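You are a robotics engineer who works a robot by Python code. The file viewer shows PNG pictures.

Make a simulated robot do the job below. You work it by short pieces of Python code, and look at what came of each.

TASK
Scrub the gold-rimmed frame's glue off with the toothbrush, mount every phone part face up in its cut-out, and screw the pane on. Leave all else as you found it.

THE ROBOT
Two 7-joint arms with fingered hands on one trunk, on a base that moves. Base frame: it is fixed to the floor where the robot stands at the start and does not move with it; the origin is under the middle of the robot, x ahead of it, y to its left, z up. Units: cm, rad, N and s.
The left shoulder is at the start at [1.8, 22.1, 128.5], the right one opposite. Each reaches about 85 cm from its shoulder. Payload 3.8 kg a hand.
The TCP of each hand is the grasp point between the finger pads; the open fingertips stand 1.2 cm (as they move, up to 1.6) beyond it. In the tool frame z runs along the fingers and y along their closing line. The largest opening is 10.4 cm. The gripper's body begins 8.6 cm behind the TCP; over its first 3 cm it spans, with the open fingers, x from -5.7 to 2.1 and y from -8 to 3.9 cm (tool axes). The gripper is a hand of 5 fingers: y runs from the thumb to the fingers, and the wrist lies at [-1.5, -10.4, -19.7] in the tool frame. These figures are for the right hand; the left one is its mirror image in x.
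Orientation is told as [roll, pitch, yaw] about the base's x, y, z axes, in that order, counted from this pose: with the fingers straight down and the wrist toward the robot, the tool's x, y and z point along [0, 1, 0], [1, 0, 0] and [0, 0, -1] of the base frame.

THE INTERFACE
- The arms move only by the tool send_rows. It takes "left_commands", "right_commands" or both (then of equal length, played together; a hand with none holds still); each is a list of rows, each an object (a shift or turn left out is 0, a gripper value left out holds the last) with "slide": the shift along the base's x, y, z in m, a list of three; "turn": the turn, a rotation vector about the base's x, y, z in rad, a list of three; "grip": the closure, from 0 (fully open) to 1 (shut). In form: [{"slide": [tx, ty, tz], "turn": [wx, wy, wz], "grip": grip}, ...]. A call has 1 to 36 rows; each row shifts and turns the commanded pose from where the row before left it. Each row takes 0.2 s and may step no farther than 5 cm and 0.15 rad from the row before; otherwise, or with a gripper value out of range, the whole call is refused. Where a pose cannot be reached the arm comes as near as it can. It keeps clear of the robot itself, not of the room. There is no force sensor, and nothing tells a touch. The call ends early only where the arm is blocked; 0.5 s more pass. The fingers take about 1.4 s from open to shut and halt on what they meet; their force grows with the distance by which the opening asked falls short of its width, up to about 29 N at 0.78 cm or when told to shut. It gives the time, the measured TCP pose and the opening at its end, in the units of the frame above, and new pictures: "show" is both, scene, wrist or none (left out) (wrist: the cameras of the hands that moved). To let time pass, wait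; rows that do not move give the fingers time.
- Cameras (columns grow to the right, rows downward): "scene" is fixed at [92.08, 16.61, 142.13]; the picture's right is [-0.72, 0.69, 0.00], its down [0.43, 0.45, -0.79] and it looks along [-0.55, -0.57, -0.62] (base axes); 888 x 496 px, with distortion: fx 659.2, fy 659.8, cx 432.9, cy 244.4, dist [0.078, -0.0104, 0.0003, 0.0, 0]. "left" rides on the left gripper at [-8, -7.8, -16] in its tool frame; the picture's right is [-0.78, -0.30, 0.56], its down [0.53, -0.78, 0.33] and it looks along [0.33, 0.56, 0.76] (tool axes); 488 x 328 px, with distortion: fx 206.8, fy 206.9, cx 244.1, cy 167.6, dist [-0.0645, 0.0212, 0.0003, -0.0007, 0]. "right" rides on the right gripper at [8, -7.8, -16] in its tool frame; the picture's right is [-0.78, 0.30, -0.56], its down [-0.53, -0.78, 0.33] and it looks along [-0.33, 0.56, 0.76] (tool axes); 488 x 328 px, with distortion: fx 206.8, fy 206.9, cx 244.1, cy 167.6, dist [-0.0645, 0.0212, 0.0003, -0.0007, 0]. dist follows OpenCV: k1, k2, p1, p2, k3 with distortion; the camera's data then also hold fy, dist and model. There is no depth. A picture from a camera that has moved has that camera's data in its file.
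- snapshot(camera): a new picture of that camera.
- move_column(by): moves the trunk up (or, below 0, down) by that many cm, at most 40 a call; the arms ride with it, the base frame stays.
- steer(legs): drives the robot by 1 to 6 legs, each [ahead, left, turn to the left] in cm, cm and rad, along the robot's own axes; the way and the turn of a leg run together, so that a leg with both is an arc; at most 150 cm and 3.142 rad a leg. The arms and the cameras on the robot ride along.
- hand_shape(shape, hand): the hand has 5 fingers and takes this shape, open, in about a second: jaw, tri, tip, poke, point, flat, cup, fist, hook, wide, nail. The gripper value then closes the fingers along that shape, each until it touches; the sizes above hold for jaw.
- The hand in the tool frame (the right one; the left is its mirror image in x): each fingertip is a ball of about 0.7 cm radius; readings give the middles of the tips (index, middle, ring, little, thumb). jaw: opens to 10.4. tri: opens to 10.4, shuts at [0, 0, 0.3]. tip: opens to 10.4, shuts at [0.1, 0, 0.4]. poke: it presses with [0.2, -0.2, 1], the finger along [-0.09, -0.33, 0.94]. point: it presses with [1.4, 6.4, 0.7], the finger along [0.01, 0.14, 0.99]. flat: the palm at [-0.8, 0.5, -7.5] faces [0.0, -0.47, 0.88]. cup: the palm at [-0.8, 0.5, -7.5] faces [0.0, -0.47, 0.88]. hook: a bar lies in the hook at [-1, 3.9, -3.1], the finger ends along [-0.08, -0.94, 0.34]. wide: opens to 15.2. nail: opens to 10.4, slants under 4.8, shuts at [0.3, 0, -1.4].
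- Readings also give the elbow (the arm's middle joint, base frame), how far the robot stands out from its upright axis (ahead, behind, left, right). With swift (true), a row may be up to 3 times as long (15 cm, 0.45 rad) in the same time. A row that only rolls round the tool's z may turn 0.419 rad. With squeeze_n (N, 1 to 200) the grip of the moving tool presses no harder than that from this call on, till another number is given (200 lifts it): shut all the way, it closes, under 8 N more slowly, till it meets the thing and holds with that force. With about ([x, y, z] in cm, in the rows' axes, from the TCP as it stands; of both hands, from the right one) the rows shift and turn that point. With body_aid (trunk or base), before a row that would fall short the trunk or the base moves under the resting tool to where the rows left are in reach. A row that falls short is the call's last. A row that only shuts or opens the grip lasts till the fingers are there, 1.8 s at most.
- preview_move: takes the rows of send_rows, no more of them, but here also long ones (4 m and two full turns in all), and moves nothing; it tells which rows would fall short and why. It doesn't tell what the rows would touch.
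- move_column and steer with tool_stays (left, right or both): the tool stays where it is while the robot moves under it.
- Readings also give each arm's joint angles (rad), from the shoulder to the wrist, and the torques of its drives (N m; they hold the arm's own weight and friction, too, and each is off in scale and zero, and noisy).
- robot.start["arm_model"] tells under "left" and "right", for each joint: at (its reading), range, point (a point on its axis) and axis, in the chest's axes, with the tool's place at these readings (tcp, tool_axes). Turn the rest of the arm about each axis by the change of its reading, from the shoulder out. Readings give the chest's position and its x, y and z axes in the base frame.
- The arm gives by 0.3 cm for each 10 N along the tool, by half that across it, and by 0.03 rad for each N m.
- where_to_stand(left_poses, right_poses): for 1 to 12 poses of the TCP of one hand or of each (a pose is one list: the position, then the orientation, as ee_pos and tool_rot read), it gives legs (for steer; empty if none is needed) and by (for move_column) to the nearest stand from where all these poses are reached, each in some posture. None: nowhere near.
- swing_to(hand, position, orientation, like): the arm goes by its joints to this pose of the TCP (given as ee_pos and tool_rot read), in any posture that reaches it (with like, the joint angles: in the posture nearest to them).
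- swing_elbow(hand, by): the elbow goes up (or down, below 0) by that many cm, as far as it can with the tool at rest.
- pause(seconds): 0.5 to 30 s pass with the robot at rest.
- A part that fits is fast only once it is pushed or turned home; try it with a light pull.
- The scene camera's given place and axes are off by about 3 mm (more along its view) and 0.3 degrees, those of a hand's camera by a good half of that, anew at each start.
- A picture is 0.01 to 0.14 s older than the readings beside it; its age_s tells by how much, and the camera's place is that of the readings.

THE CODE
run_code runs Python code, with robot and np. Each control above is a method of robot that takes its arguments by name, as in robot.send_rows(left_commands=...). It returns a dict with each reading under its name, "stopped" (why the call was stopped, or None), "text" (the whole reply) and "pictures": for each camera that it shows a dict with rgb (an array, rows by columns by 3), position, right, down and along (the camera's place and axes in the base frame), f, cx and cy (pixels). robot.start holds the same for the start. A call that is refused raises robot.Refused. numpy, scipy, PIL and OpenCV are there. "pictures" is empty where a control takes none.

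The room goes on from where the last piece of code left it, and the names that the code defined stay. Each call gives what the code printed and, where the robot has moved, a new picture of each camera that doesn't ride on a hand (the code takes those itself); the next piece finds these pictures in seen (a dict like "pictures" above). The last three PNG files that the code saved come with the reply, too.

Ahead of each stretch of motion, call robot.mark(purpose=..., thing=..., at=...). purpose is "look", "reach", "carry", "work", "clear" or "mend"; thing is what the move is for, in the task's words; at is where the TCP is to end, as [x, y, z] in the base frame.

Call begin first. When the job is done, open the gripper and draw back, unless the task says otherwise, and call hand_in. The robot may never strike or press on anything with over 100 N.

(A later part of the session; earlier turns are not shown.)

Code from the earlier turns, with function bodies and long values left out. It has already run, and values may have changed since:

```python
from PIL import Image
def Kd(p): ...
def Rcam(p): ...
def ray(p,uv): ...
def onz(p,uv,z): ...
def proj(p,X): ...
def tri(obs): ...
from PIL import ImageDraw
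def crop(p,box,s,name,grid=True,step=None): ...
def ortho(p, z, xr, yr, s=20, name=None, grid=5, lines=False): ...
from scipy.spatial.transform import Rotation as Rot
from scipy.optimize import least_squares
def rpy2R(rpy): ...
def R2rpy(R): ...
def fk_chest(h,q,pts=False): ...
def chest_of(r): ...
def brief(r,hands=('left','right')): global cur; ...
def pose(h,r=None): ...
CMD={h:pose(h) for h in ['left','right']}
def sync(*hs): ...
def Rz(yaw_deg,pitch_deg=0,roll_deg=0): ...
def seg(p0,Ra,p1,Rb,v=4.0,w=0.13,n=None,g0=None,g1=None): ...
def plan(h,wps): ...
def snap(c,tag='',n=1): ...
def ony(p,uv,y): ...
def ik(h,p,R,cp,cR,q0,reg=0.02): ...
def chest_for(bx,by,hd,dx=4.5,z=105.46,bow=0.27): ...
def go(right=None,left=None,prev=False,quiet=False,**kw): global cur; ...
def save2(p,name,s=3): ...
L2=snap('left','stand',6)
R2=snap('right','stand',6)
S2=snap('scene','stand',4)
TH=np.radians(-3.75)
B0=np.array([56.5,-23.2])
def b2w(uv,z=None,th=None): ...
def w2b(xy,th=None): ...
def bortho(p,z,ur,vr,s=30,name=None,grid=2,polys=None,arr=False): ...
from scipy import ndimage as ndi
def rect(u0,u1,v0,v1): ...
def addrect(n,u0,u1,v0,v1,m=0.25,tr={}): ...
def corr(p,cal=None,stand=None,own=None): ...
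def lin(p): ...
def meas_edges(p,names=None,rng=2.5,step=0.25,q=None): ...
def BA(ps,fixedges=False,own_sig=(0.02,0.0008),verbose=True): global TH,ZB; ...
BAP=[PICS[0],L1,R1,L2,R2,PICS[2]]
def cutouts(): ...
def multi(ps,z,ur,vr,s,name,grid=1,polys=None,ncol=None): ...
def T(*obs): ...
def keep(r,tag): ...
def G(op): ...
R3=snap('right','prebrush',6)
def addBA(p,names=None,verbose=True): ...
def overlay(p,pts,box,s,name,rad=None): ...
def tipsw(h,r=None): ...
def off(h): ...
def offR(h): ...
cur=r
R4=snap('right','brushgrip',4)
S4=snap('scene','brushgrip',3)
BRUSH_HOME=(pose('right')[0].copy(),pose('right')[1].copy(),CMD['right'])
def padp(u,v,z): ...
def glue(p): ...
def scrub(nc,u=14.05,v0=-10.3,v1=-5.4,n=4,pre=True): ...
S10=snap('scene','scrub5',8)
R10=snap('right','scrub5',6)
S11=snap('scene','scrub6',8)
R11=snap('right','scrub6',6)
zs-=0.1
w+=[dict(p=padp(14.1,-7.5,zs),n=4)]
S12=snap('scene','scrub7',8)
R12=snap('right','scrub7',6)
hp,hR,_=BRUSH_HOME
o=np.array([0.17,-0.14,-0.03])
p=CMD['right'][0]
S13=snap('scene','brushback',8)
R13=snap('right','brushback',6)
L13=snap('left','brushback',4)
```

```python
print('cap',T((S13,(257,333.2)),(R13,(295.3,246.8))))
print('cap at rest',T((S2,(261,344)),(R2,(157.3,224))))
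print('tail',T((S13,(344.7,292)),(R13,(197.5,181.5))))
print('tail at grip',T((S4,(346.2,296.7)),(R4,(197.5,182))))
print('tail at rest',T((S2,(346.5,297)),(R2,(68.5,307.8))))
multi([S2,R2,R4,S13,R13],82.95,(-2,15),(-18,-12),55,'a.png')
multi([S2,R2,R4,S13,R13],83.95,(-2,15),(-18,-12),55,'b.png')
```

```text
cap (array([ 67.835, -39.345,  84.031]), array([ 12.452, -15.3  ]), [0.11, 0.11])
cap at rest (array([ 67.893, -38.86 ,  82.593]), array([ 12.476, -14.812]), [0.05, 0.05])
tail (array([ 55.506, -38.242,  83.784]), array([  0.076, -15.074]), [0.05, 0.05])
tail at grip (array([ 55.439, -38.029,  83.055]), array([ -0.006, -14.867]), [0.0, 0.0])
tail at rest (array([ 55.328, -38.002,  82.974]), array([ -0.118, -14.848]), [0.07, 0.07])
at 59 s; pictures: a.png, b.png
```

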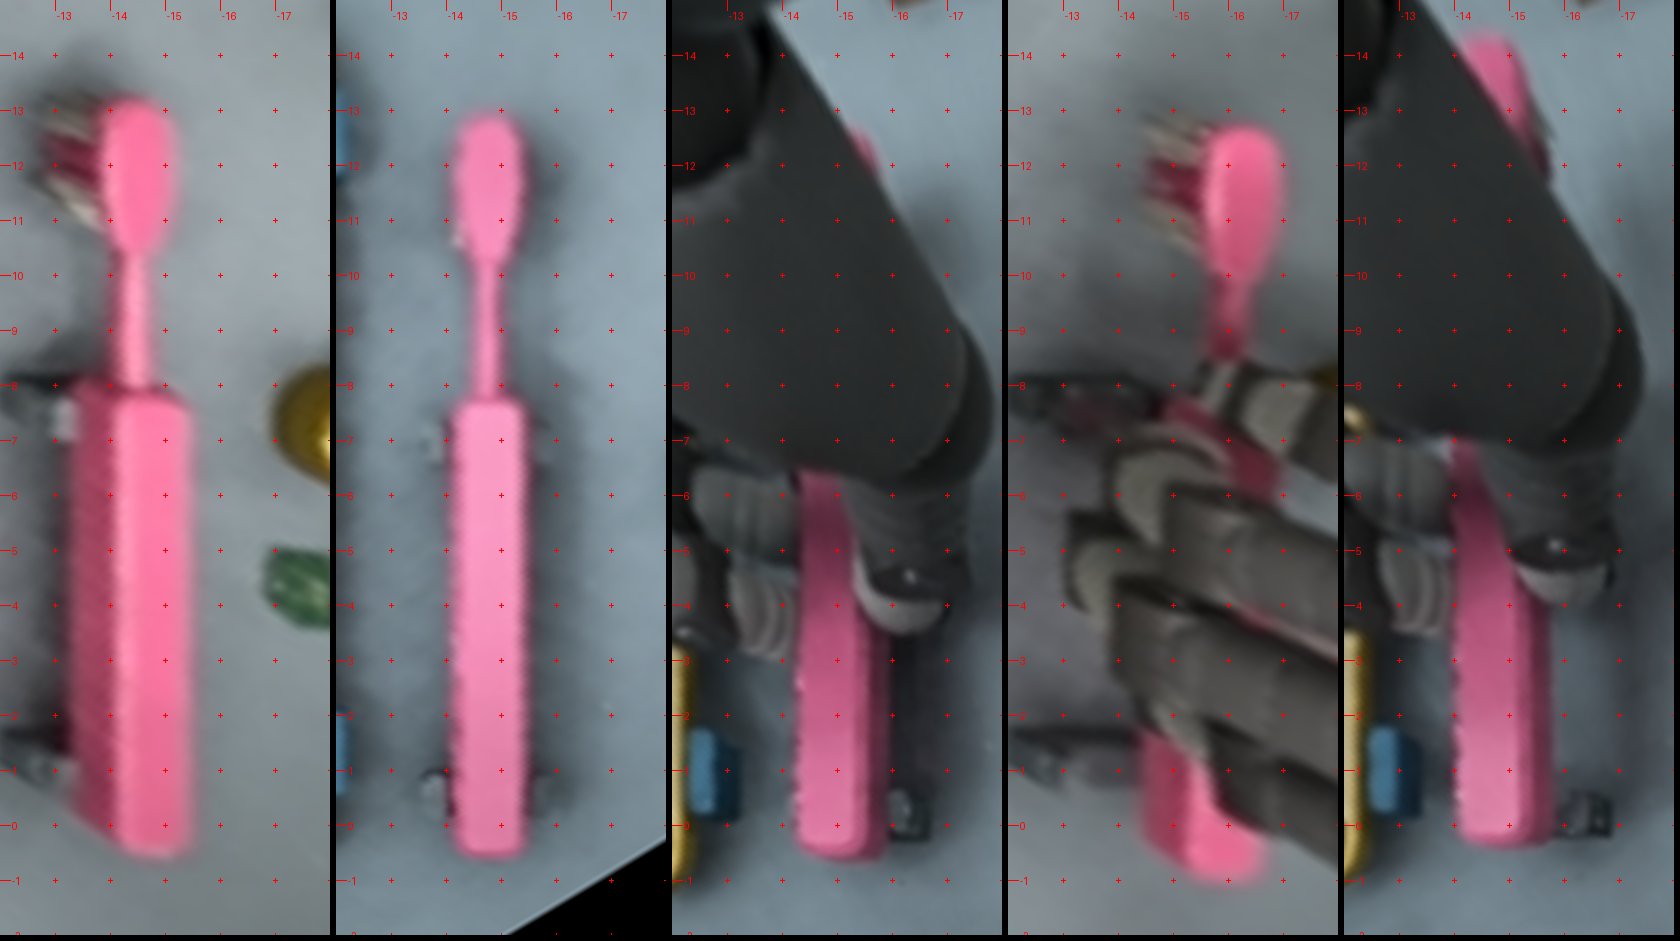

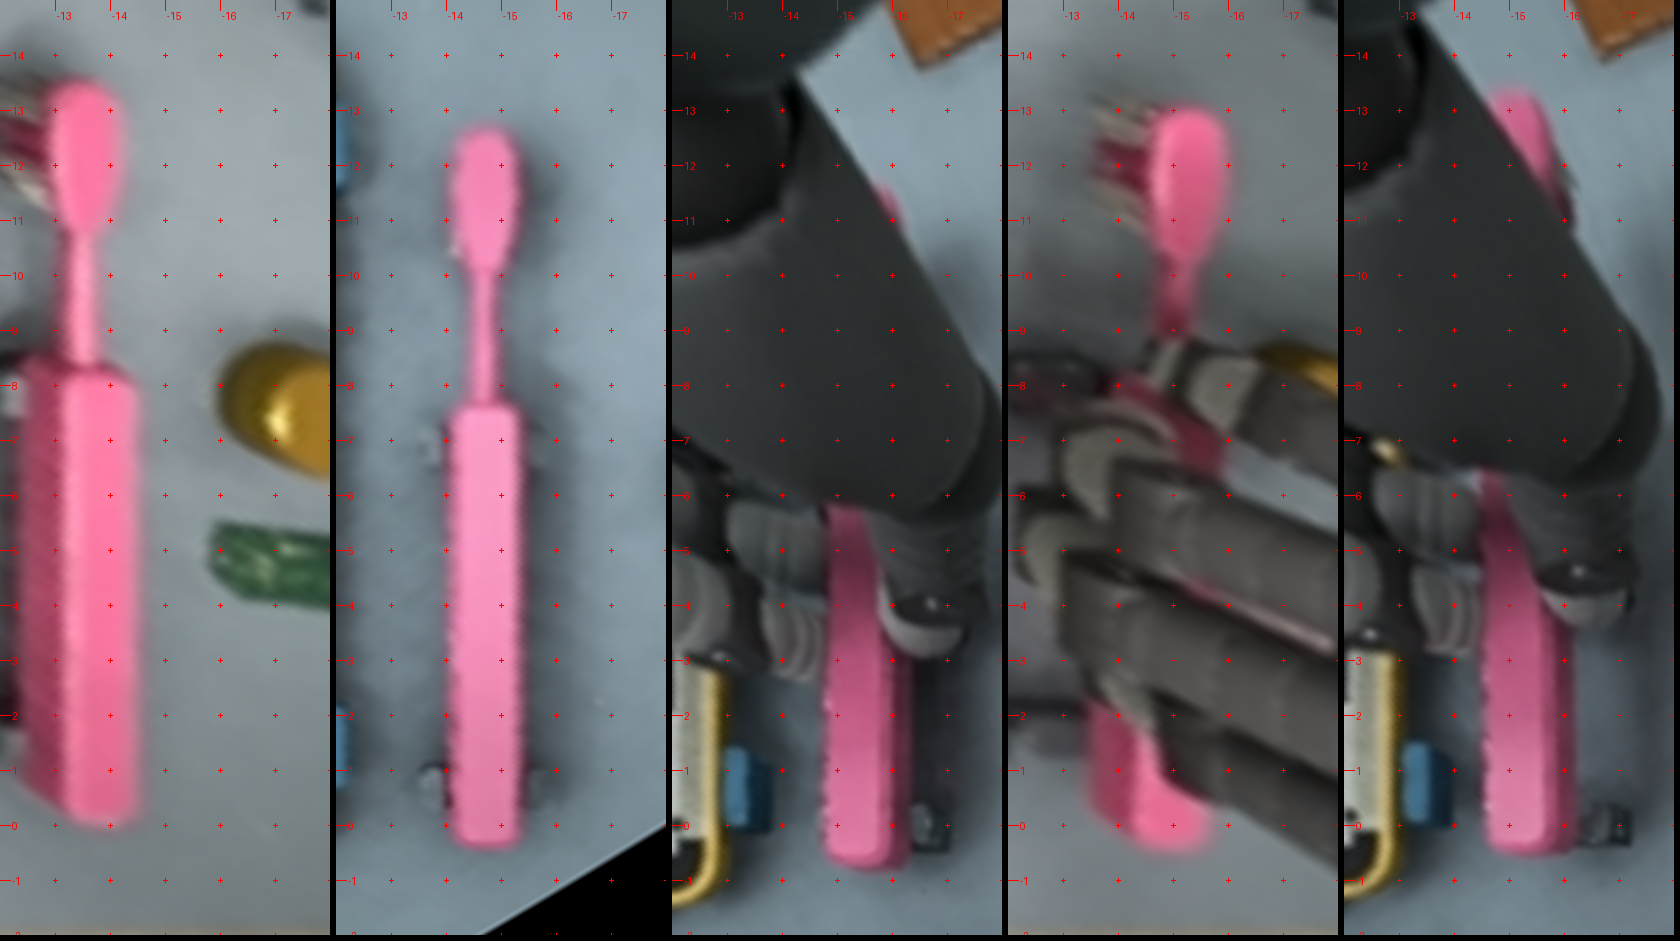

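```python
def bdir(du,dv,dz=0): 
    return np.r_[b2w([du,dv])-B0,dz]
def rotv(ax,deg): 
    ax=np.array(ax,float);return Rot.from_rotvec(ax/np.linalg.norm(ax)*np.radians(deg)).as_matrix()
p,R=CMD['right']
Rn=rotv(bdir(0,1),3)@rotv([0,0,1],1.2)@R
go(right=[dict(p=p+bdir(-0.05,0.32,-0.35),R=Rn,n=2),dict(p=p+bdir(-0.05,0.32,-0.98),n=3)])
robot.mark(purpose='clear',thing='toothbrush',at=list(map(float,pose('right')[0]+[0,0,5])))
r=robot.send_rows(right_commands=[{'grip':G(2.2)}]);cur=r
p,R=CMD['right']
go(right=[dict(p=p+[0,0,2],v=1),dict(p=p+[0,-1.5,5],v=2)])
S14=snap('scene','brushdown',6);R14=snap('right','brushdown',6)
crop(R14,(120,130,330,328),6,'a.png');crop(S14,(245,270,410,420),8,'b.png')
```

```text
right t 60.1 pos [ 59.93 -38.15  83.13] err [ 0.23 -0.08  0.06] rpy [ 2.8 -0.3 90. ] open 0.47 elbow [37.34, -68.25, 111.05] q [1.007, 1.909, -0.902, 2.334, 2.276, -0.948, -1.077] chest [24.51, -19.5, 105.4]
right t 62.9 pos [ 59.86 -39.6   88.06] err [ 0.16 -0.03 -0.01] rpy [ 2.9 -0.3 90. ] open 2.25 elbow [35.05, -68.16, 112.46] q [1.096, 1.981, -0.84, 2.314, 2.395, -1.08, -1.082] chest [24.55, -19.49, 105.39]
at 63 s; pictures: scene, a.png, b.png
```

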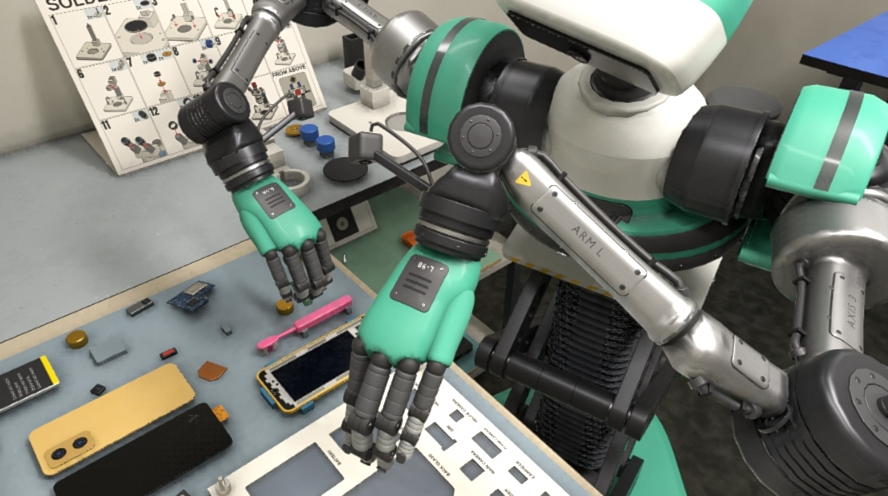

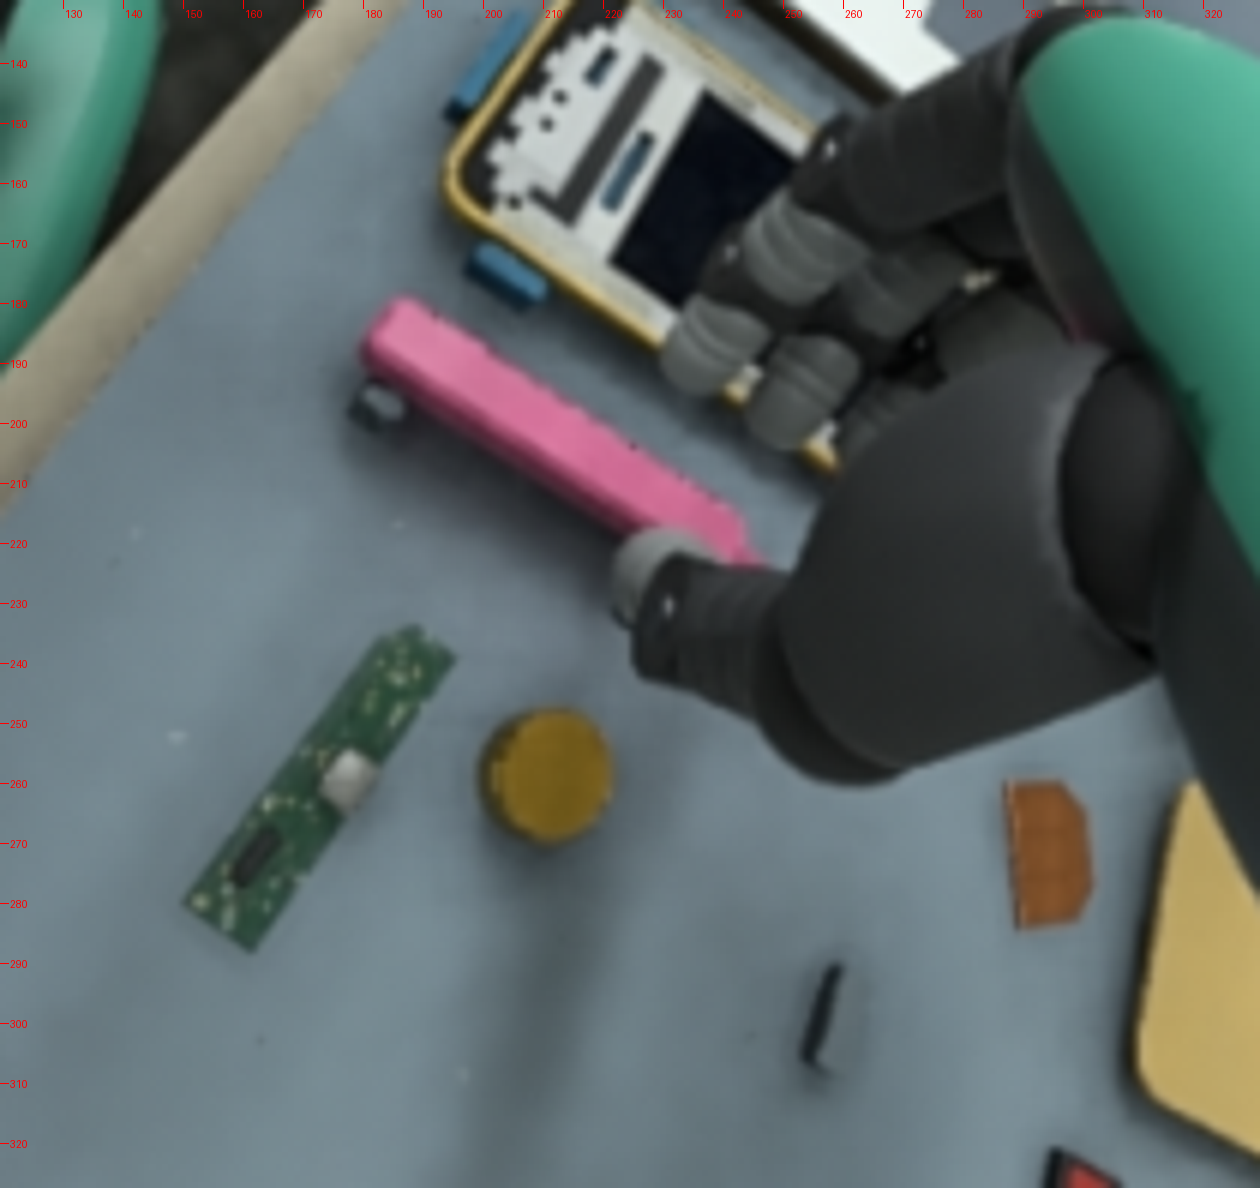

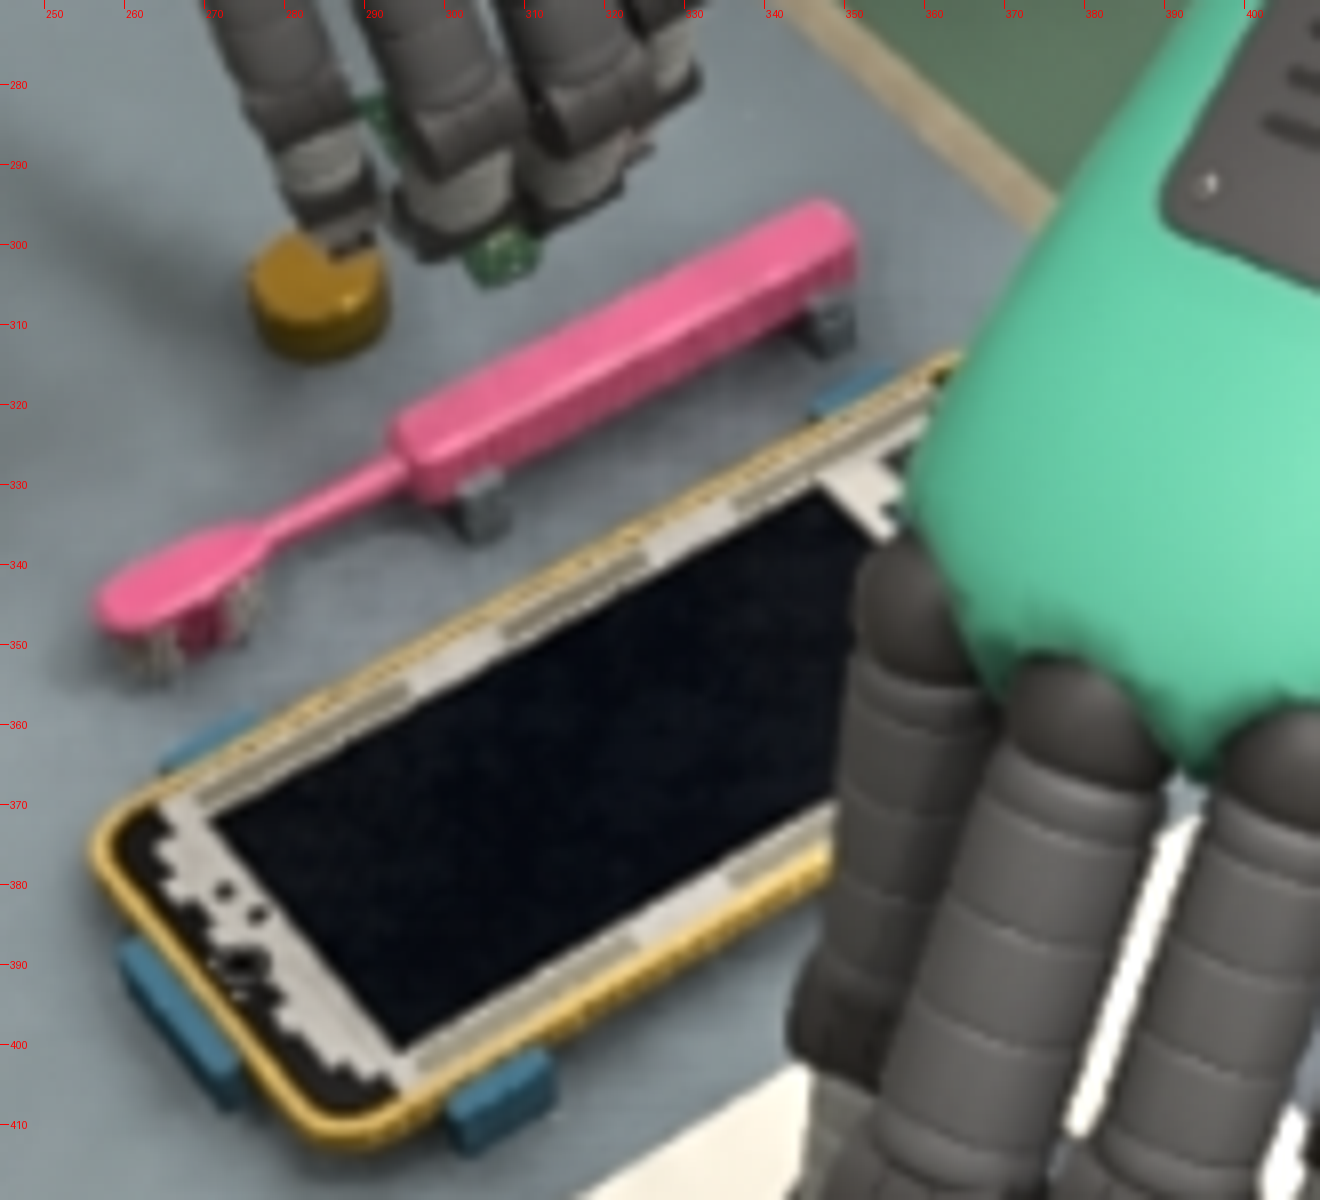

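```python
addBA(R14,verbose=False);addBA(R13,verbose=False);addBA(R12)
multi([S14,R2,R14,R12],81.15,(-3,24),(-35,-13),21,'a.png',ncol=4,grid=2)
crop(S14,(120,270,245,345),14,'b.png')
crop(R12,(0,0,488,328),3.4,'c.png')
```

```text
ZB 82.341+-0.124 TH -4.275 bias {'scene': 0.27, 'left': 0.1, 'right': 0.21} stand {0: array([-0.267,  0.178,  0.002]), 1: array([0., 0., 0.]), 2: array([-0.114,  0.088,  0.001])}
scene [-0.304 -0.188 -0.413] [0.203 0.192 0.022] sd [0.189 0.158 0.149]
left [-0.2   -0.121  0.219] [0.165 0.1   0.12 ] sd [0.082 0.061 0.093]
right [ 0.268 -0.205  0.168] [-0.064 -0.013  0.097] sd [0.071 0.052 0.091]
scene start 248 rms px 0.06 [ 0. -0.  0.] [-0.001  0.005 -0.004]
left col 513 rms px 0.10 [ 0.004 -0.02  -0.013] [-0.045  0.017  0.035]
right col 429 rms px 0.07 [-0.01   0.041 -0.011] [0.094 0.055 0.062]
left stand 459 rms px 0.13 [-0.015  0.025  0.04 ] [ 0.056  0.01  -0.026]
right stand 172 rms px 0.09 [ 0.015 -0.025 -0.006] [-0.028 -0.016 -0.012]
right start 236 rms px 0.10 [ 0.005 -0.02   0.005] [-0.007 -0.016 -0.099]
right prebrush 323 rms px 0.08 [-0.021  0.013  0.001] [0.011 0.008 0.057]
left brushhover 467 rms px 0.13 [ 0.009 -0.004 -0.028] [-0.016 -0.014 -0.022]
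right brushhover 363 rms px 0.10 [ 0.105 -0.049 -0.005] [-0.027 -0.006 -0.102]
right brushgrip 344 rms px 0.10 [-0.029 -0.022 -0.016] [-0.    -0.086  0.034]
right brushdown 309 rms px 0.09 [ 0.024 -0.009 -0.016] [-0.066  0.019 -0.059]
right brushback 324 rms px 0.12 [-0.001  0.056  0.088] [ 0.146 -0.008  0.076]
right scrub7 348 rms px 0.08 [-0.086  0.014 -0.041] [-0.052  0.026  0.036]
at 63 s; pictures: a.png, b.png, c.png
```

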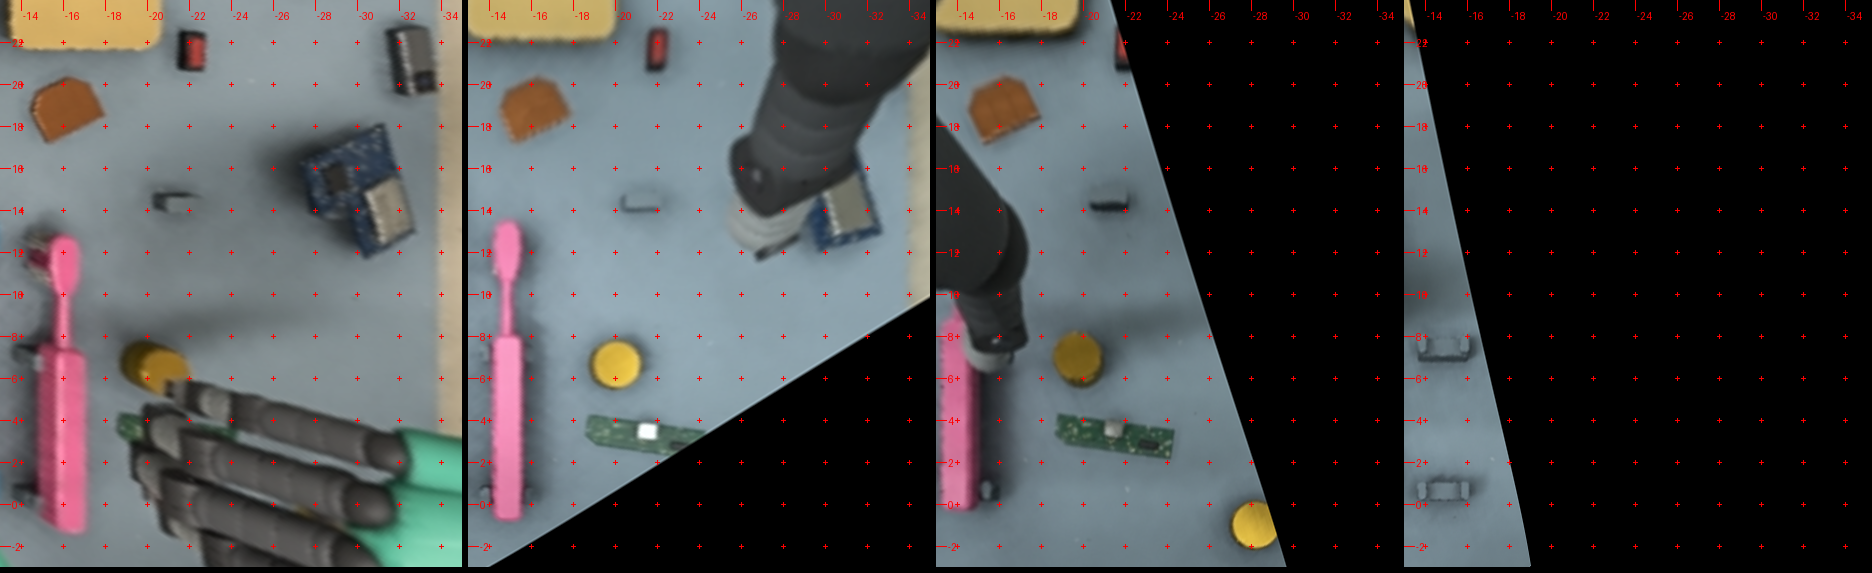

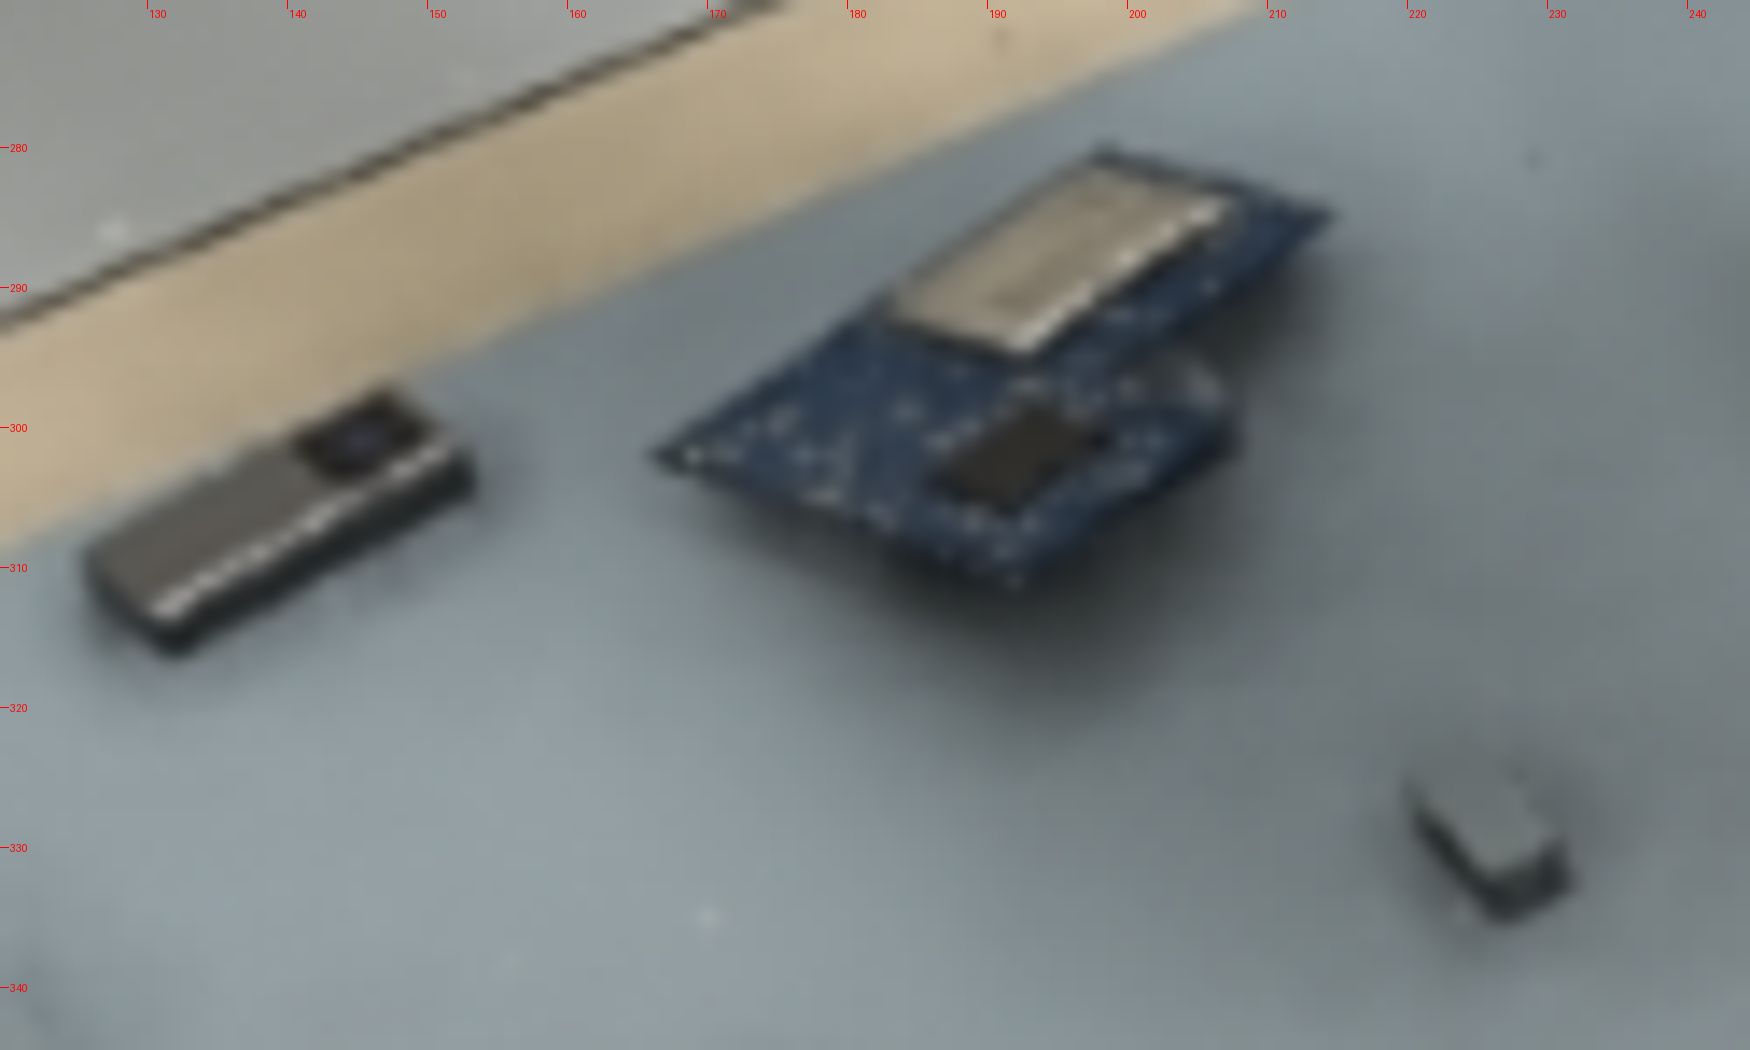

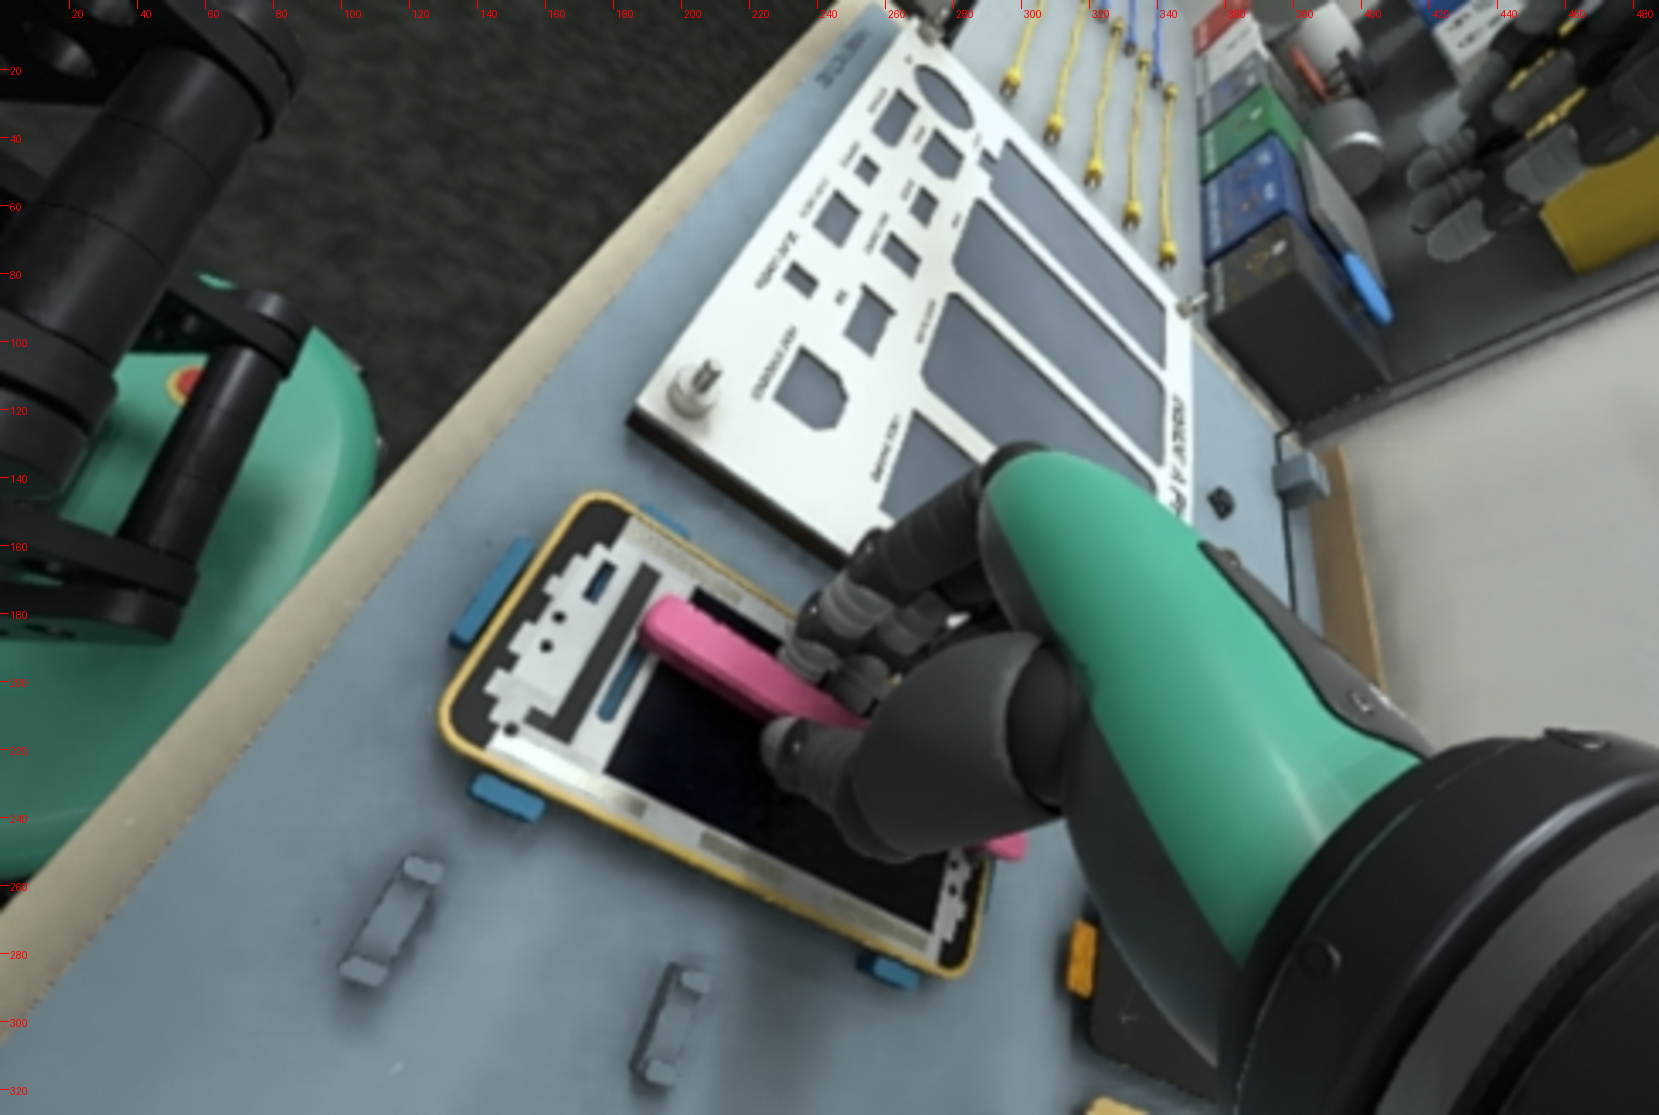

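```python
OWN=(0.05,0.0015)
_BA=BA
def BA(ps,fixedges=False,own_sig=OWN,verbose=True): return _BA(ps,fixedges,own_sig,verbose)
for p in BAP: p['E']=meas_edges(p,rng=1.5)
BA(BAP)
def chamf(a,b,c1=0,c2=0,c3=0,c4=0):
    # a: size along u, b: along v; CCW from (-,-); chamfers (du,dv) at (-,-),(+,-),(+,+),(-,+)
    P=[]
    for k,((su,sv),c) in enumerate(zip([(-1,-1),(1,-1),(1,1),(-1,1)],[c1,c2,c3,c4])):
        x,y=su*a/2,sv*b/2
        if np.all(np.array(c)==0): P.append((x,y));continue
        cu,cv=(c,c) if np.isscalar(c) else c
        A,B=(x,y-sv*cv),(x-su*cu,y)
        P+= [A,B] if k%2==0 else [B,A]
    return np.array(P,float)
def place3(poly,x,zloc):
    # x: u,v,yaw(deg, rel. board),z bottom,tilt about local u,tilt about local v
    R=Rot.from_euler('z',TH+np.radians(x[2])).as_matrix()@Rot.from_euler('xy',np.radians(x[4:6])).as_matrix()
    P=np.c_[poly,np.full(len(poly),zloc)]
    return P@R.T+b2w(x[:2],x[3]),R
def sil(poly,t,x,q,skip=(),mode='sil',stp=.18,mg=.12):
    out=[];top,R=place3(poly,x,t);n=len(poly)
    for i in range(n):
        if i in skip: continue
        a,b=poly[i],poly[(i+1)%n];L=np.linalg.norm(b-a)
        if L<2*mg+.05: continue
        nn=np.array([b[1]-a[1],a[0]-b[0],0])/L
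        vis=(R@nn)@(q['position']-top[i])>0
        for s in np.linspace(mg/L,1-mg/L,max(2,min(24,int(L/stp)))): out.append((i,s,0. if(vis and mode=='sil') else 1.))
    return np.array(out)
def silpts(poly,t,x,Sx):
    i=Sx[:,0].astype(int);a=poly[i];b=poly[(i+1)%len(poly)];P=a+(b-a)*Sx[:,1:2]
    d=(b-a)/np.linalg.norm(b-a,axis=1,keepdims=True)
    _,R=place3(poly,x,0);o=b2w(x[:2],x[3])
    return np.c_[P,Sx[:,2]*t]@R.T+o,np.c_[d,np.zeros(len(d))]@R.T,np.c_[d[:,1],-d[:,0],np.zeros(len(d))]@R.T
def findedges(p,q,poly,t,x,rng,skip=(),mask=None,thr=.02,mode='sil'):
    if 'spl' not in p: p['spl']=[ndi.spline_filter(p['rgb'][...,c].astype(np.float32)/255,3) for c in range(3)]
    Sx=sil(poly,t,x,q,skip,mode);P,D,N=silpts(poly,t,x,Sx);H,W=p['rgb'].shape[:2]
    uv=proj(q,P);ut=proj(q,P+.05*D)-uv;uo=proj(q,P+.05*N)-uv;ts=np.arange(-rng-1.5,rng+1.51,.25);out=[]
    for j in range(len(P)):
        if not(4<uv[j,0]<W-4 and 4<uv[j,1]<H-4): continue
        if mask is not None and mask[int(round(uv[j,1])),int(round(uv[j,0]))]: continue
        tt=ut[j]/np.linalg.norm(ut[j]);nn=np.array([-tt[1],tt[0]]);nn*=np.sign(nn@uo[j])
        pr=np.array([np.mean([ndi.map_coordinates(g,((uv[j]+tt*w)[None]+ts[:,None]*nn)[:,::-1].T,order=3,prefilter=False) for w in(-.7,0,.7)],0) for g in p['spl']])
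        d=np.linalg.norm(np.diff(pr,axis=1),axis=0);tm=ts[:-1]+.125
        m=5+np.argmax((d*np.exp(-.5*(tm/(1.2*rng))**2))[5:-5])
        if d[m]<thr*.5 or d[m]<d[m-1] or d[m]<d[m+1]: continue
        w=d[m-4:m+5]**2;s=(tm[m-4:m+5]*w).sum()/w.sum()
        out.append((*Sx[j],*(uv[j]+s*nn),*nn))
    return np.array(out).reshape(-1,7)
def fitpart(ps,mk,x0,free=(0,1,2),sig=None,skips=None,masks=None,rngs=(3,2,1.2),name='a.png',s=14,show=True,mode='sil',pad=10,qs=None):
    # x: [u,v,yaw,z,tx,ty,t,shape...]
    x=np.array(x0,float);free=list(free);qs=qs or [corr(p) for p in ps]
    sg=np.array([1,1,20,.3,3,3,.1]+[.3]*(len(x)-7),float)
    for k,v in (sig or {}).items(): sg[k]=v
    for rg in rngs:
        Es=[findedges(p,q,mk(*x[7:]),x[6],x,rg,(skips or {}).get(i,()),(masks or {}).get(i),mode=mode) for i,(p,q) in enumerate(zip(ps,qs))]
        def f(y,split=False):
            z=x.copy();z[free]=y;r=[]
            for q,E in zip(qs,Es):
                if len(E)==0: r.append(np.zeros(0));continue
                uv=proj(q,silpts(mk(*z[7:]),z[6],z,E[:,:3])[0]).reshape(-1,2);r.append(((uv-E[:,3:5])*E[:,5:7]).sum(1))
            if split: return r
            return np.r_[np.arcsinh(np.concatenate(r)/.25)*.5,(y-np.array(x0)[free])/sg[free]]
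        so=least_squares(f,x[free],loss='cauchy',f_scale=1.0);x[free]=so.x
    print('fit',np.round(x,3),'res',[(len(r),round(float(np.median(np.abs(r))),2) if len(r) else None) for r in f(x[free],True)])
    if show: drawfit(ps,qs,[(mk(*x[7:]),x[6],x)],name,s,Es,pad)
    return x
def drawfit(ps,qs,items,name,s=14,Es=None,pad=10,maxw=1900):
    ims=[]
    for k,(p,q) in enumerate(zip(ps,qs)):
        al=np.concatenate([proj(q,place3(pl,x,z)[0]) for pl,t,x in items for z in(0,t)]);H,W=p['rgb'].shape[:2]
        box=(int(max(0,al[:,0].min()-pad)),int(max(0,al[:,1].min()-pad)),int(min(W,al[:,0].max()+pad)),int(min(H,al[:,1].max()+pad)))
        if box[2]-box[0]<3 or box[3]-box[1]<3: continue
        ss=min(s,900/max(box[2]-box[0],box[3]-box[1]))
        im=crop(p,box,ss,'/tmp/_t.bmp',step=10);d=ImageDraw.Draw(im);X=lambda uv:[tuple(w) for w in (np.array(uv).reshape(-1,2)-box[:2]+.5)*ss]
        for j,(pl,t,x) in enumerate(items):
            dense=np.concatenate([np.linspace(pl[i],pl[(i+1)%len(pl)],6)[:-1] for i in range(len(pl))])
            for z,col in ((0,(255,0,255)),(t,(0,255,0))) if j==0 else ((t,(0,200,255)),):
                w=X(proj(q,place3(dense,x,z)[0]));d.line(w+w[:1],fill=col)
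        if Es is not None:
            for a,b in X(Es[k][:,3:5]): d.ellipse([a-1.5,b-1.5,a+1.5,b+1.5],fill=(255,255,0))
        ims.append(im)
    X0=Y0=0;rowh=0;pos=[]
    for im in ims:
        if X0+im.width>maxw and X0>0: X0=0;Y0+=rowh+4;rowh=0
        pos.append((X0,Y0));X0+=im.width+4;rowh=max(rowh,im.height)
    o=Image.new('RGB',(max(a+im.width for (a,b),im in zip(pos,ims)),Y0+rowh))
    for im,ps_ in zip(ims,pos): o.paste(im,ps_)
    o.save(name)
mk_heat=lambda a,b,c: chamf(a,b,0,c,c,0)
xh=fitpart([S14,R2,R14,R13,R3],mk_heat,[18.8,-16.1,23,81.05,0,0,.08,2.35,2.95,.7],free=(0,1,2,3,7,8,9))
mk_port=lambda a,b,cu,cv: chamf(a,b,0,(cu,cv),0,0)
xp=fitpart([S2,R2,R14,R13,R3],mk_port,[3.2,-21.5,172,81.05,0,0,.1,1.35,5.55,.45,.6],free=(0,1,2,3,7,8,9,10),name='b.png',s=10)
```

```text
ZB 82.359+-0.135 TH -4.140 bias {'scene': 0.29, 'left': 0.12, 'right': 0.21} stand {0: array([-0.206,  0.059,  0.002]), 1: array([0., 0., 0.]), 2: array([-0.086,  0.046,  0.001])}
scene [-0.231 -0.223 -0.204] [ 0.196  0.1   -0.059] sd [0.205 0.168 0.193]
left [-0.115 -0.041  0.189] [0.113 0.048 0.015] sd [0.094 0.079 0.1  ]
right [ 0.248 -0.152  0.162] [-0.001 -0.054 -0.   ] sd [0.084 0.07  0.097]
scene start 242 rms px 0.07 [ 0.001 -0.002  0.002] [-0.004  0.019 -0.003]
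left col 506 rms px 0.10 [ 0.005 -0.014 -0.03 ] [-0.039  0.02   0.043]
right col 427 rms px 0.07 [-0.013  0.054 -0.049] [0.102 0.043 0.053]
left stand 450 rms px 0.13 [-0.023  0.041  0.056] [ 0.042  0.005 -0.04 ]
right stand 173 rms px 0.08 [ 0.022 -0.041 -0.011] [-0.001  0.01   0.007]
right start 237 rms px 0.09 [ 0.006 -0.039  0.009] [-0.01  -0.016 -0.11 ]
right prebrush 321 rms px 0.08 [-0.021  0.026 -0.002] [ 0.01  -0.008  0.053]
left brushhover 462 rms px 0.14 [ 0.026 -0.014 -0.032] [-0.019 -0.022 -0.022]
right brushhover 358 rms px 0.08 [ 0.119 -0.072  0.007] [-0.007  0.024 -0.044]
right brushgrip 341 rms px 0.09 [-0.041 -0.038 -0.005] [ 0.013 -0.13   0.019]
right brushdown 306 rms px 0.09 [ 0.035  0.    -0.017] [-0.078  0.035 -0.052]
right brushback 325 rms px 0.10 [0.    0.075 0.127] [0.087 0.001 0.073]
right scrub7 348 rms px 0.07 [-0.112  0.033 -0.054] [-0.032  0.01   0.007]
fit [ 18.853 -16.167  25.993  81.063   0.      0.      0.08    2.481   2.998   0.688] res [(48, 0.17), (42, 0.12), (47, 0.08), (50, 0.11), (36, 0.19)]
fit [  3.187 -21.53  172.095  81.007   0.      0.      0.1     1.403   5.642   0.429   0.588] res [(56, 0.11), (31, 0.37), (54, 0.08), (59, 0.06), (50, 0.14)]
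at 63 s; pictures: a.png, b.png
```

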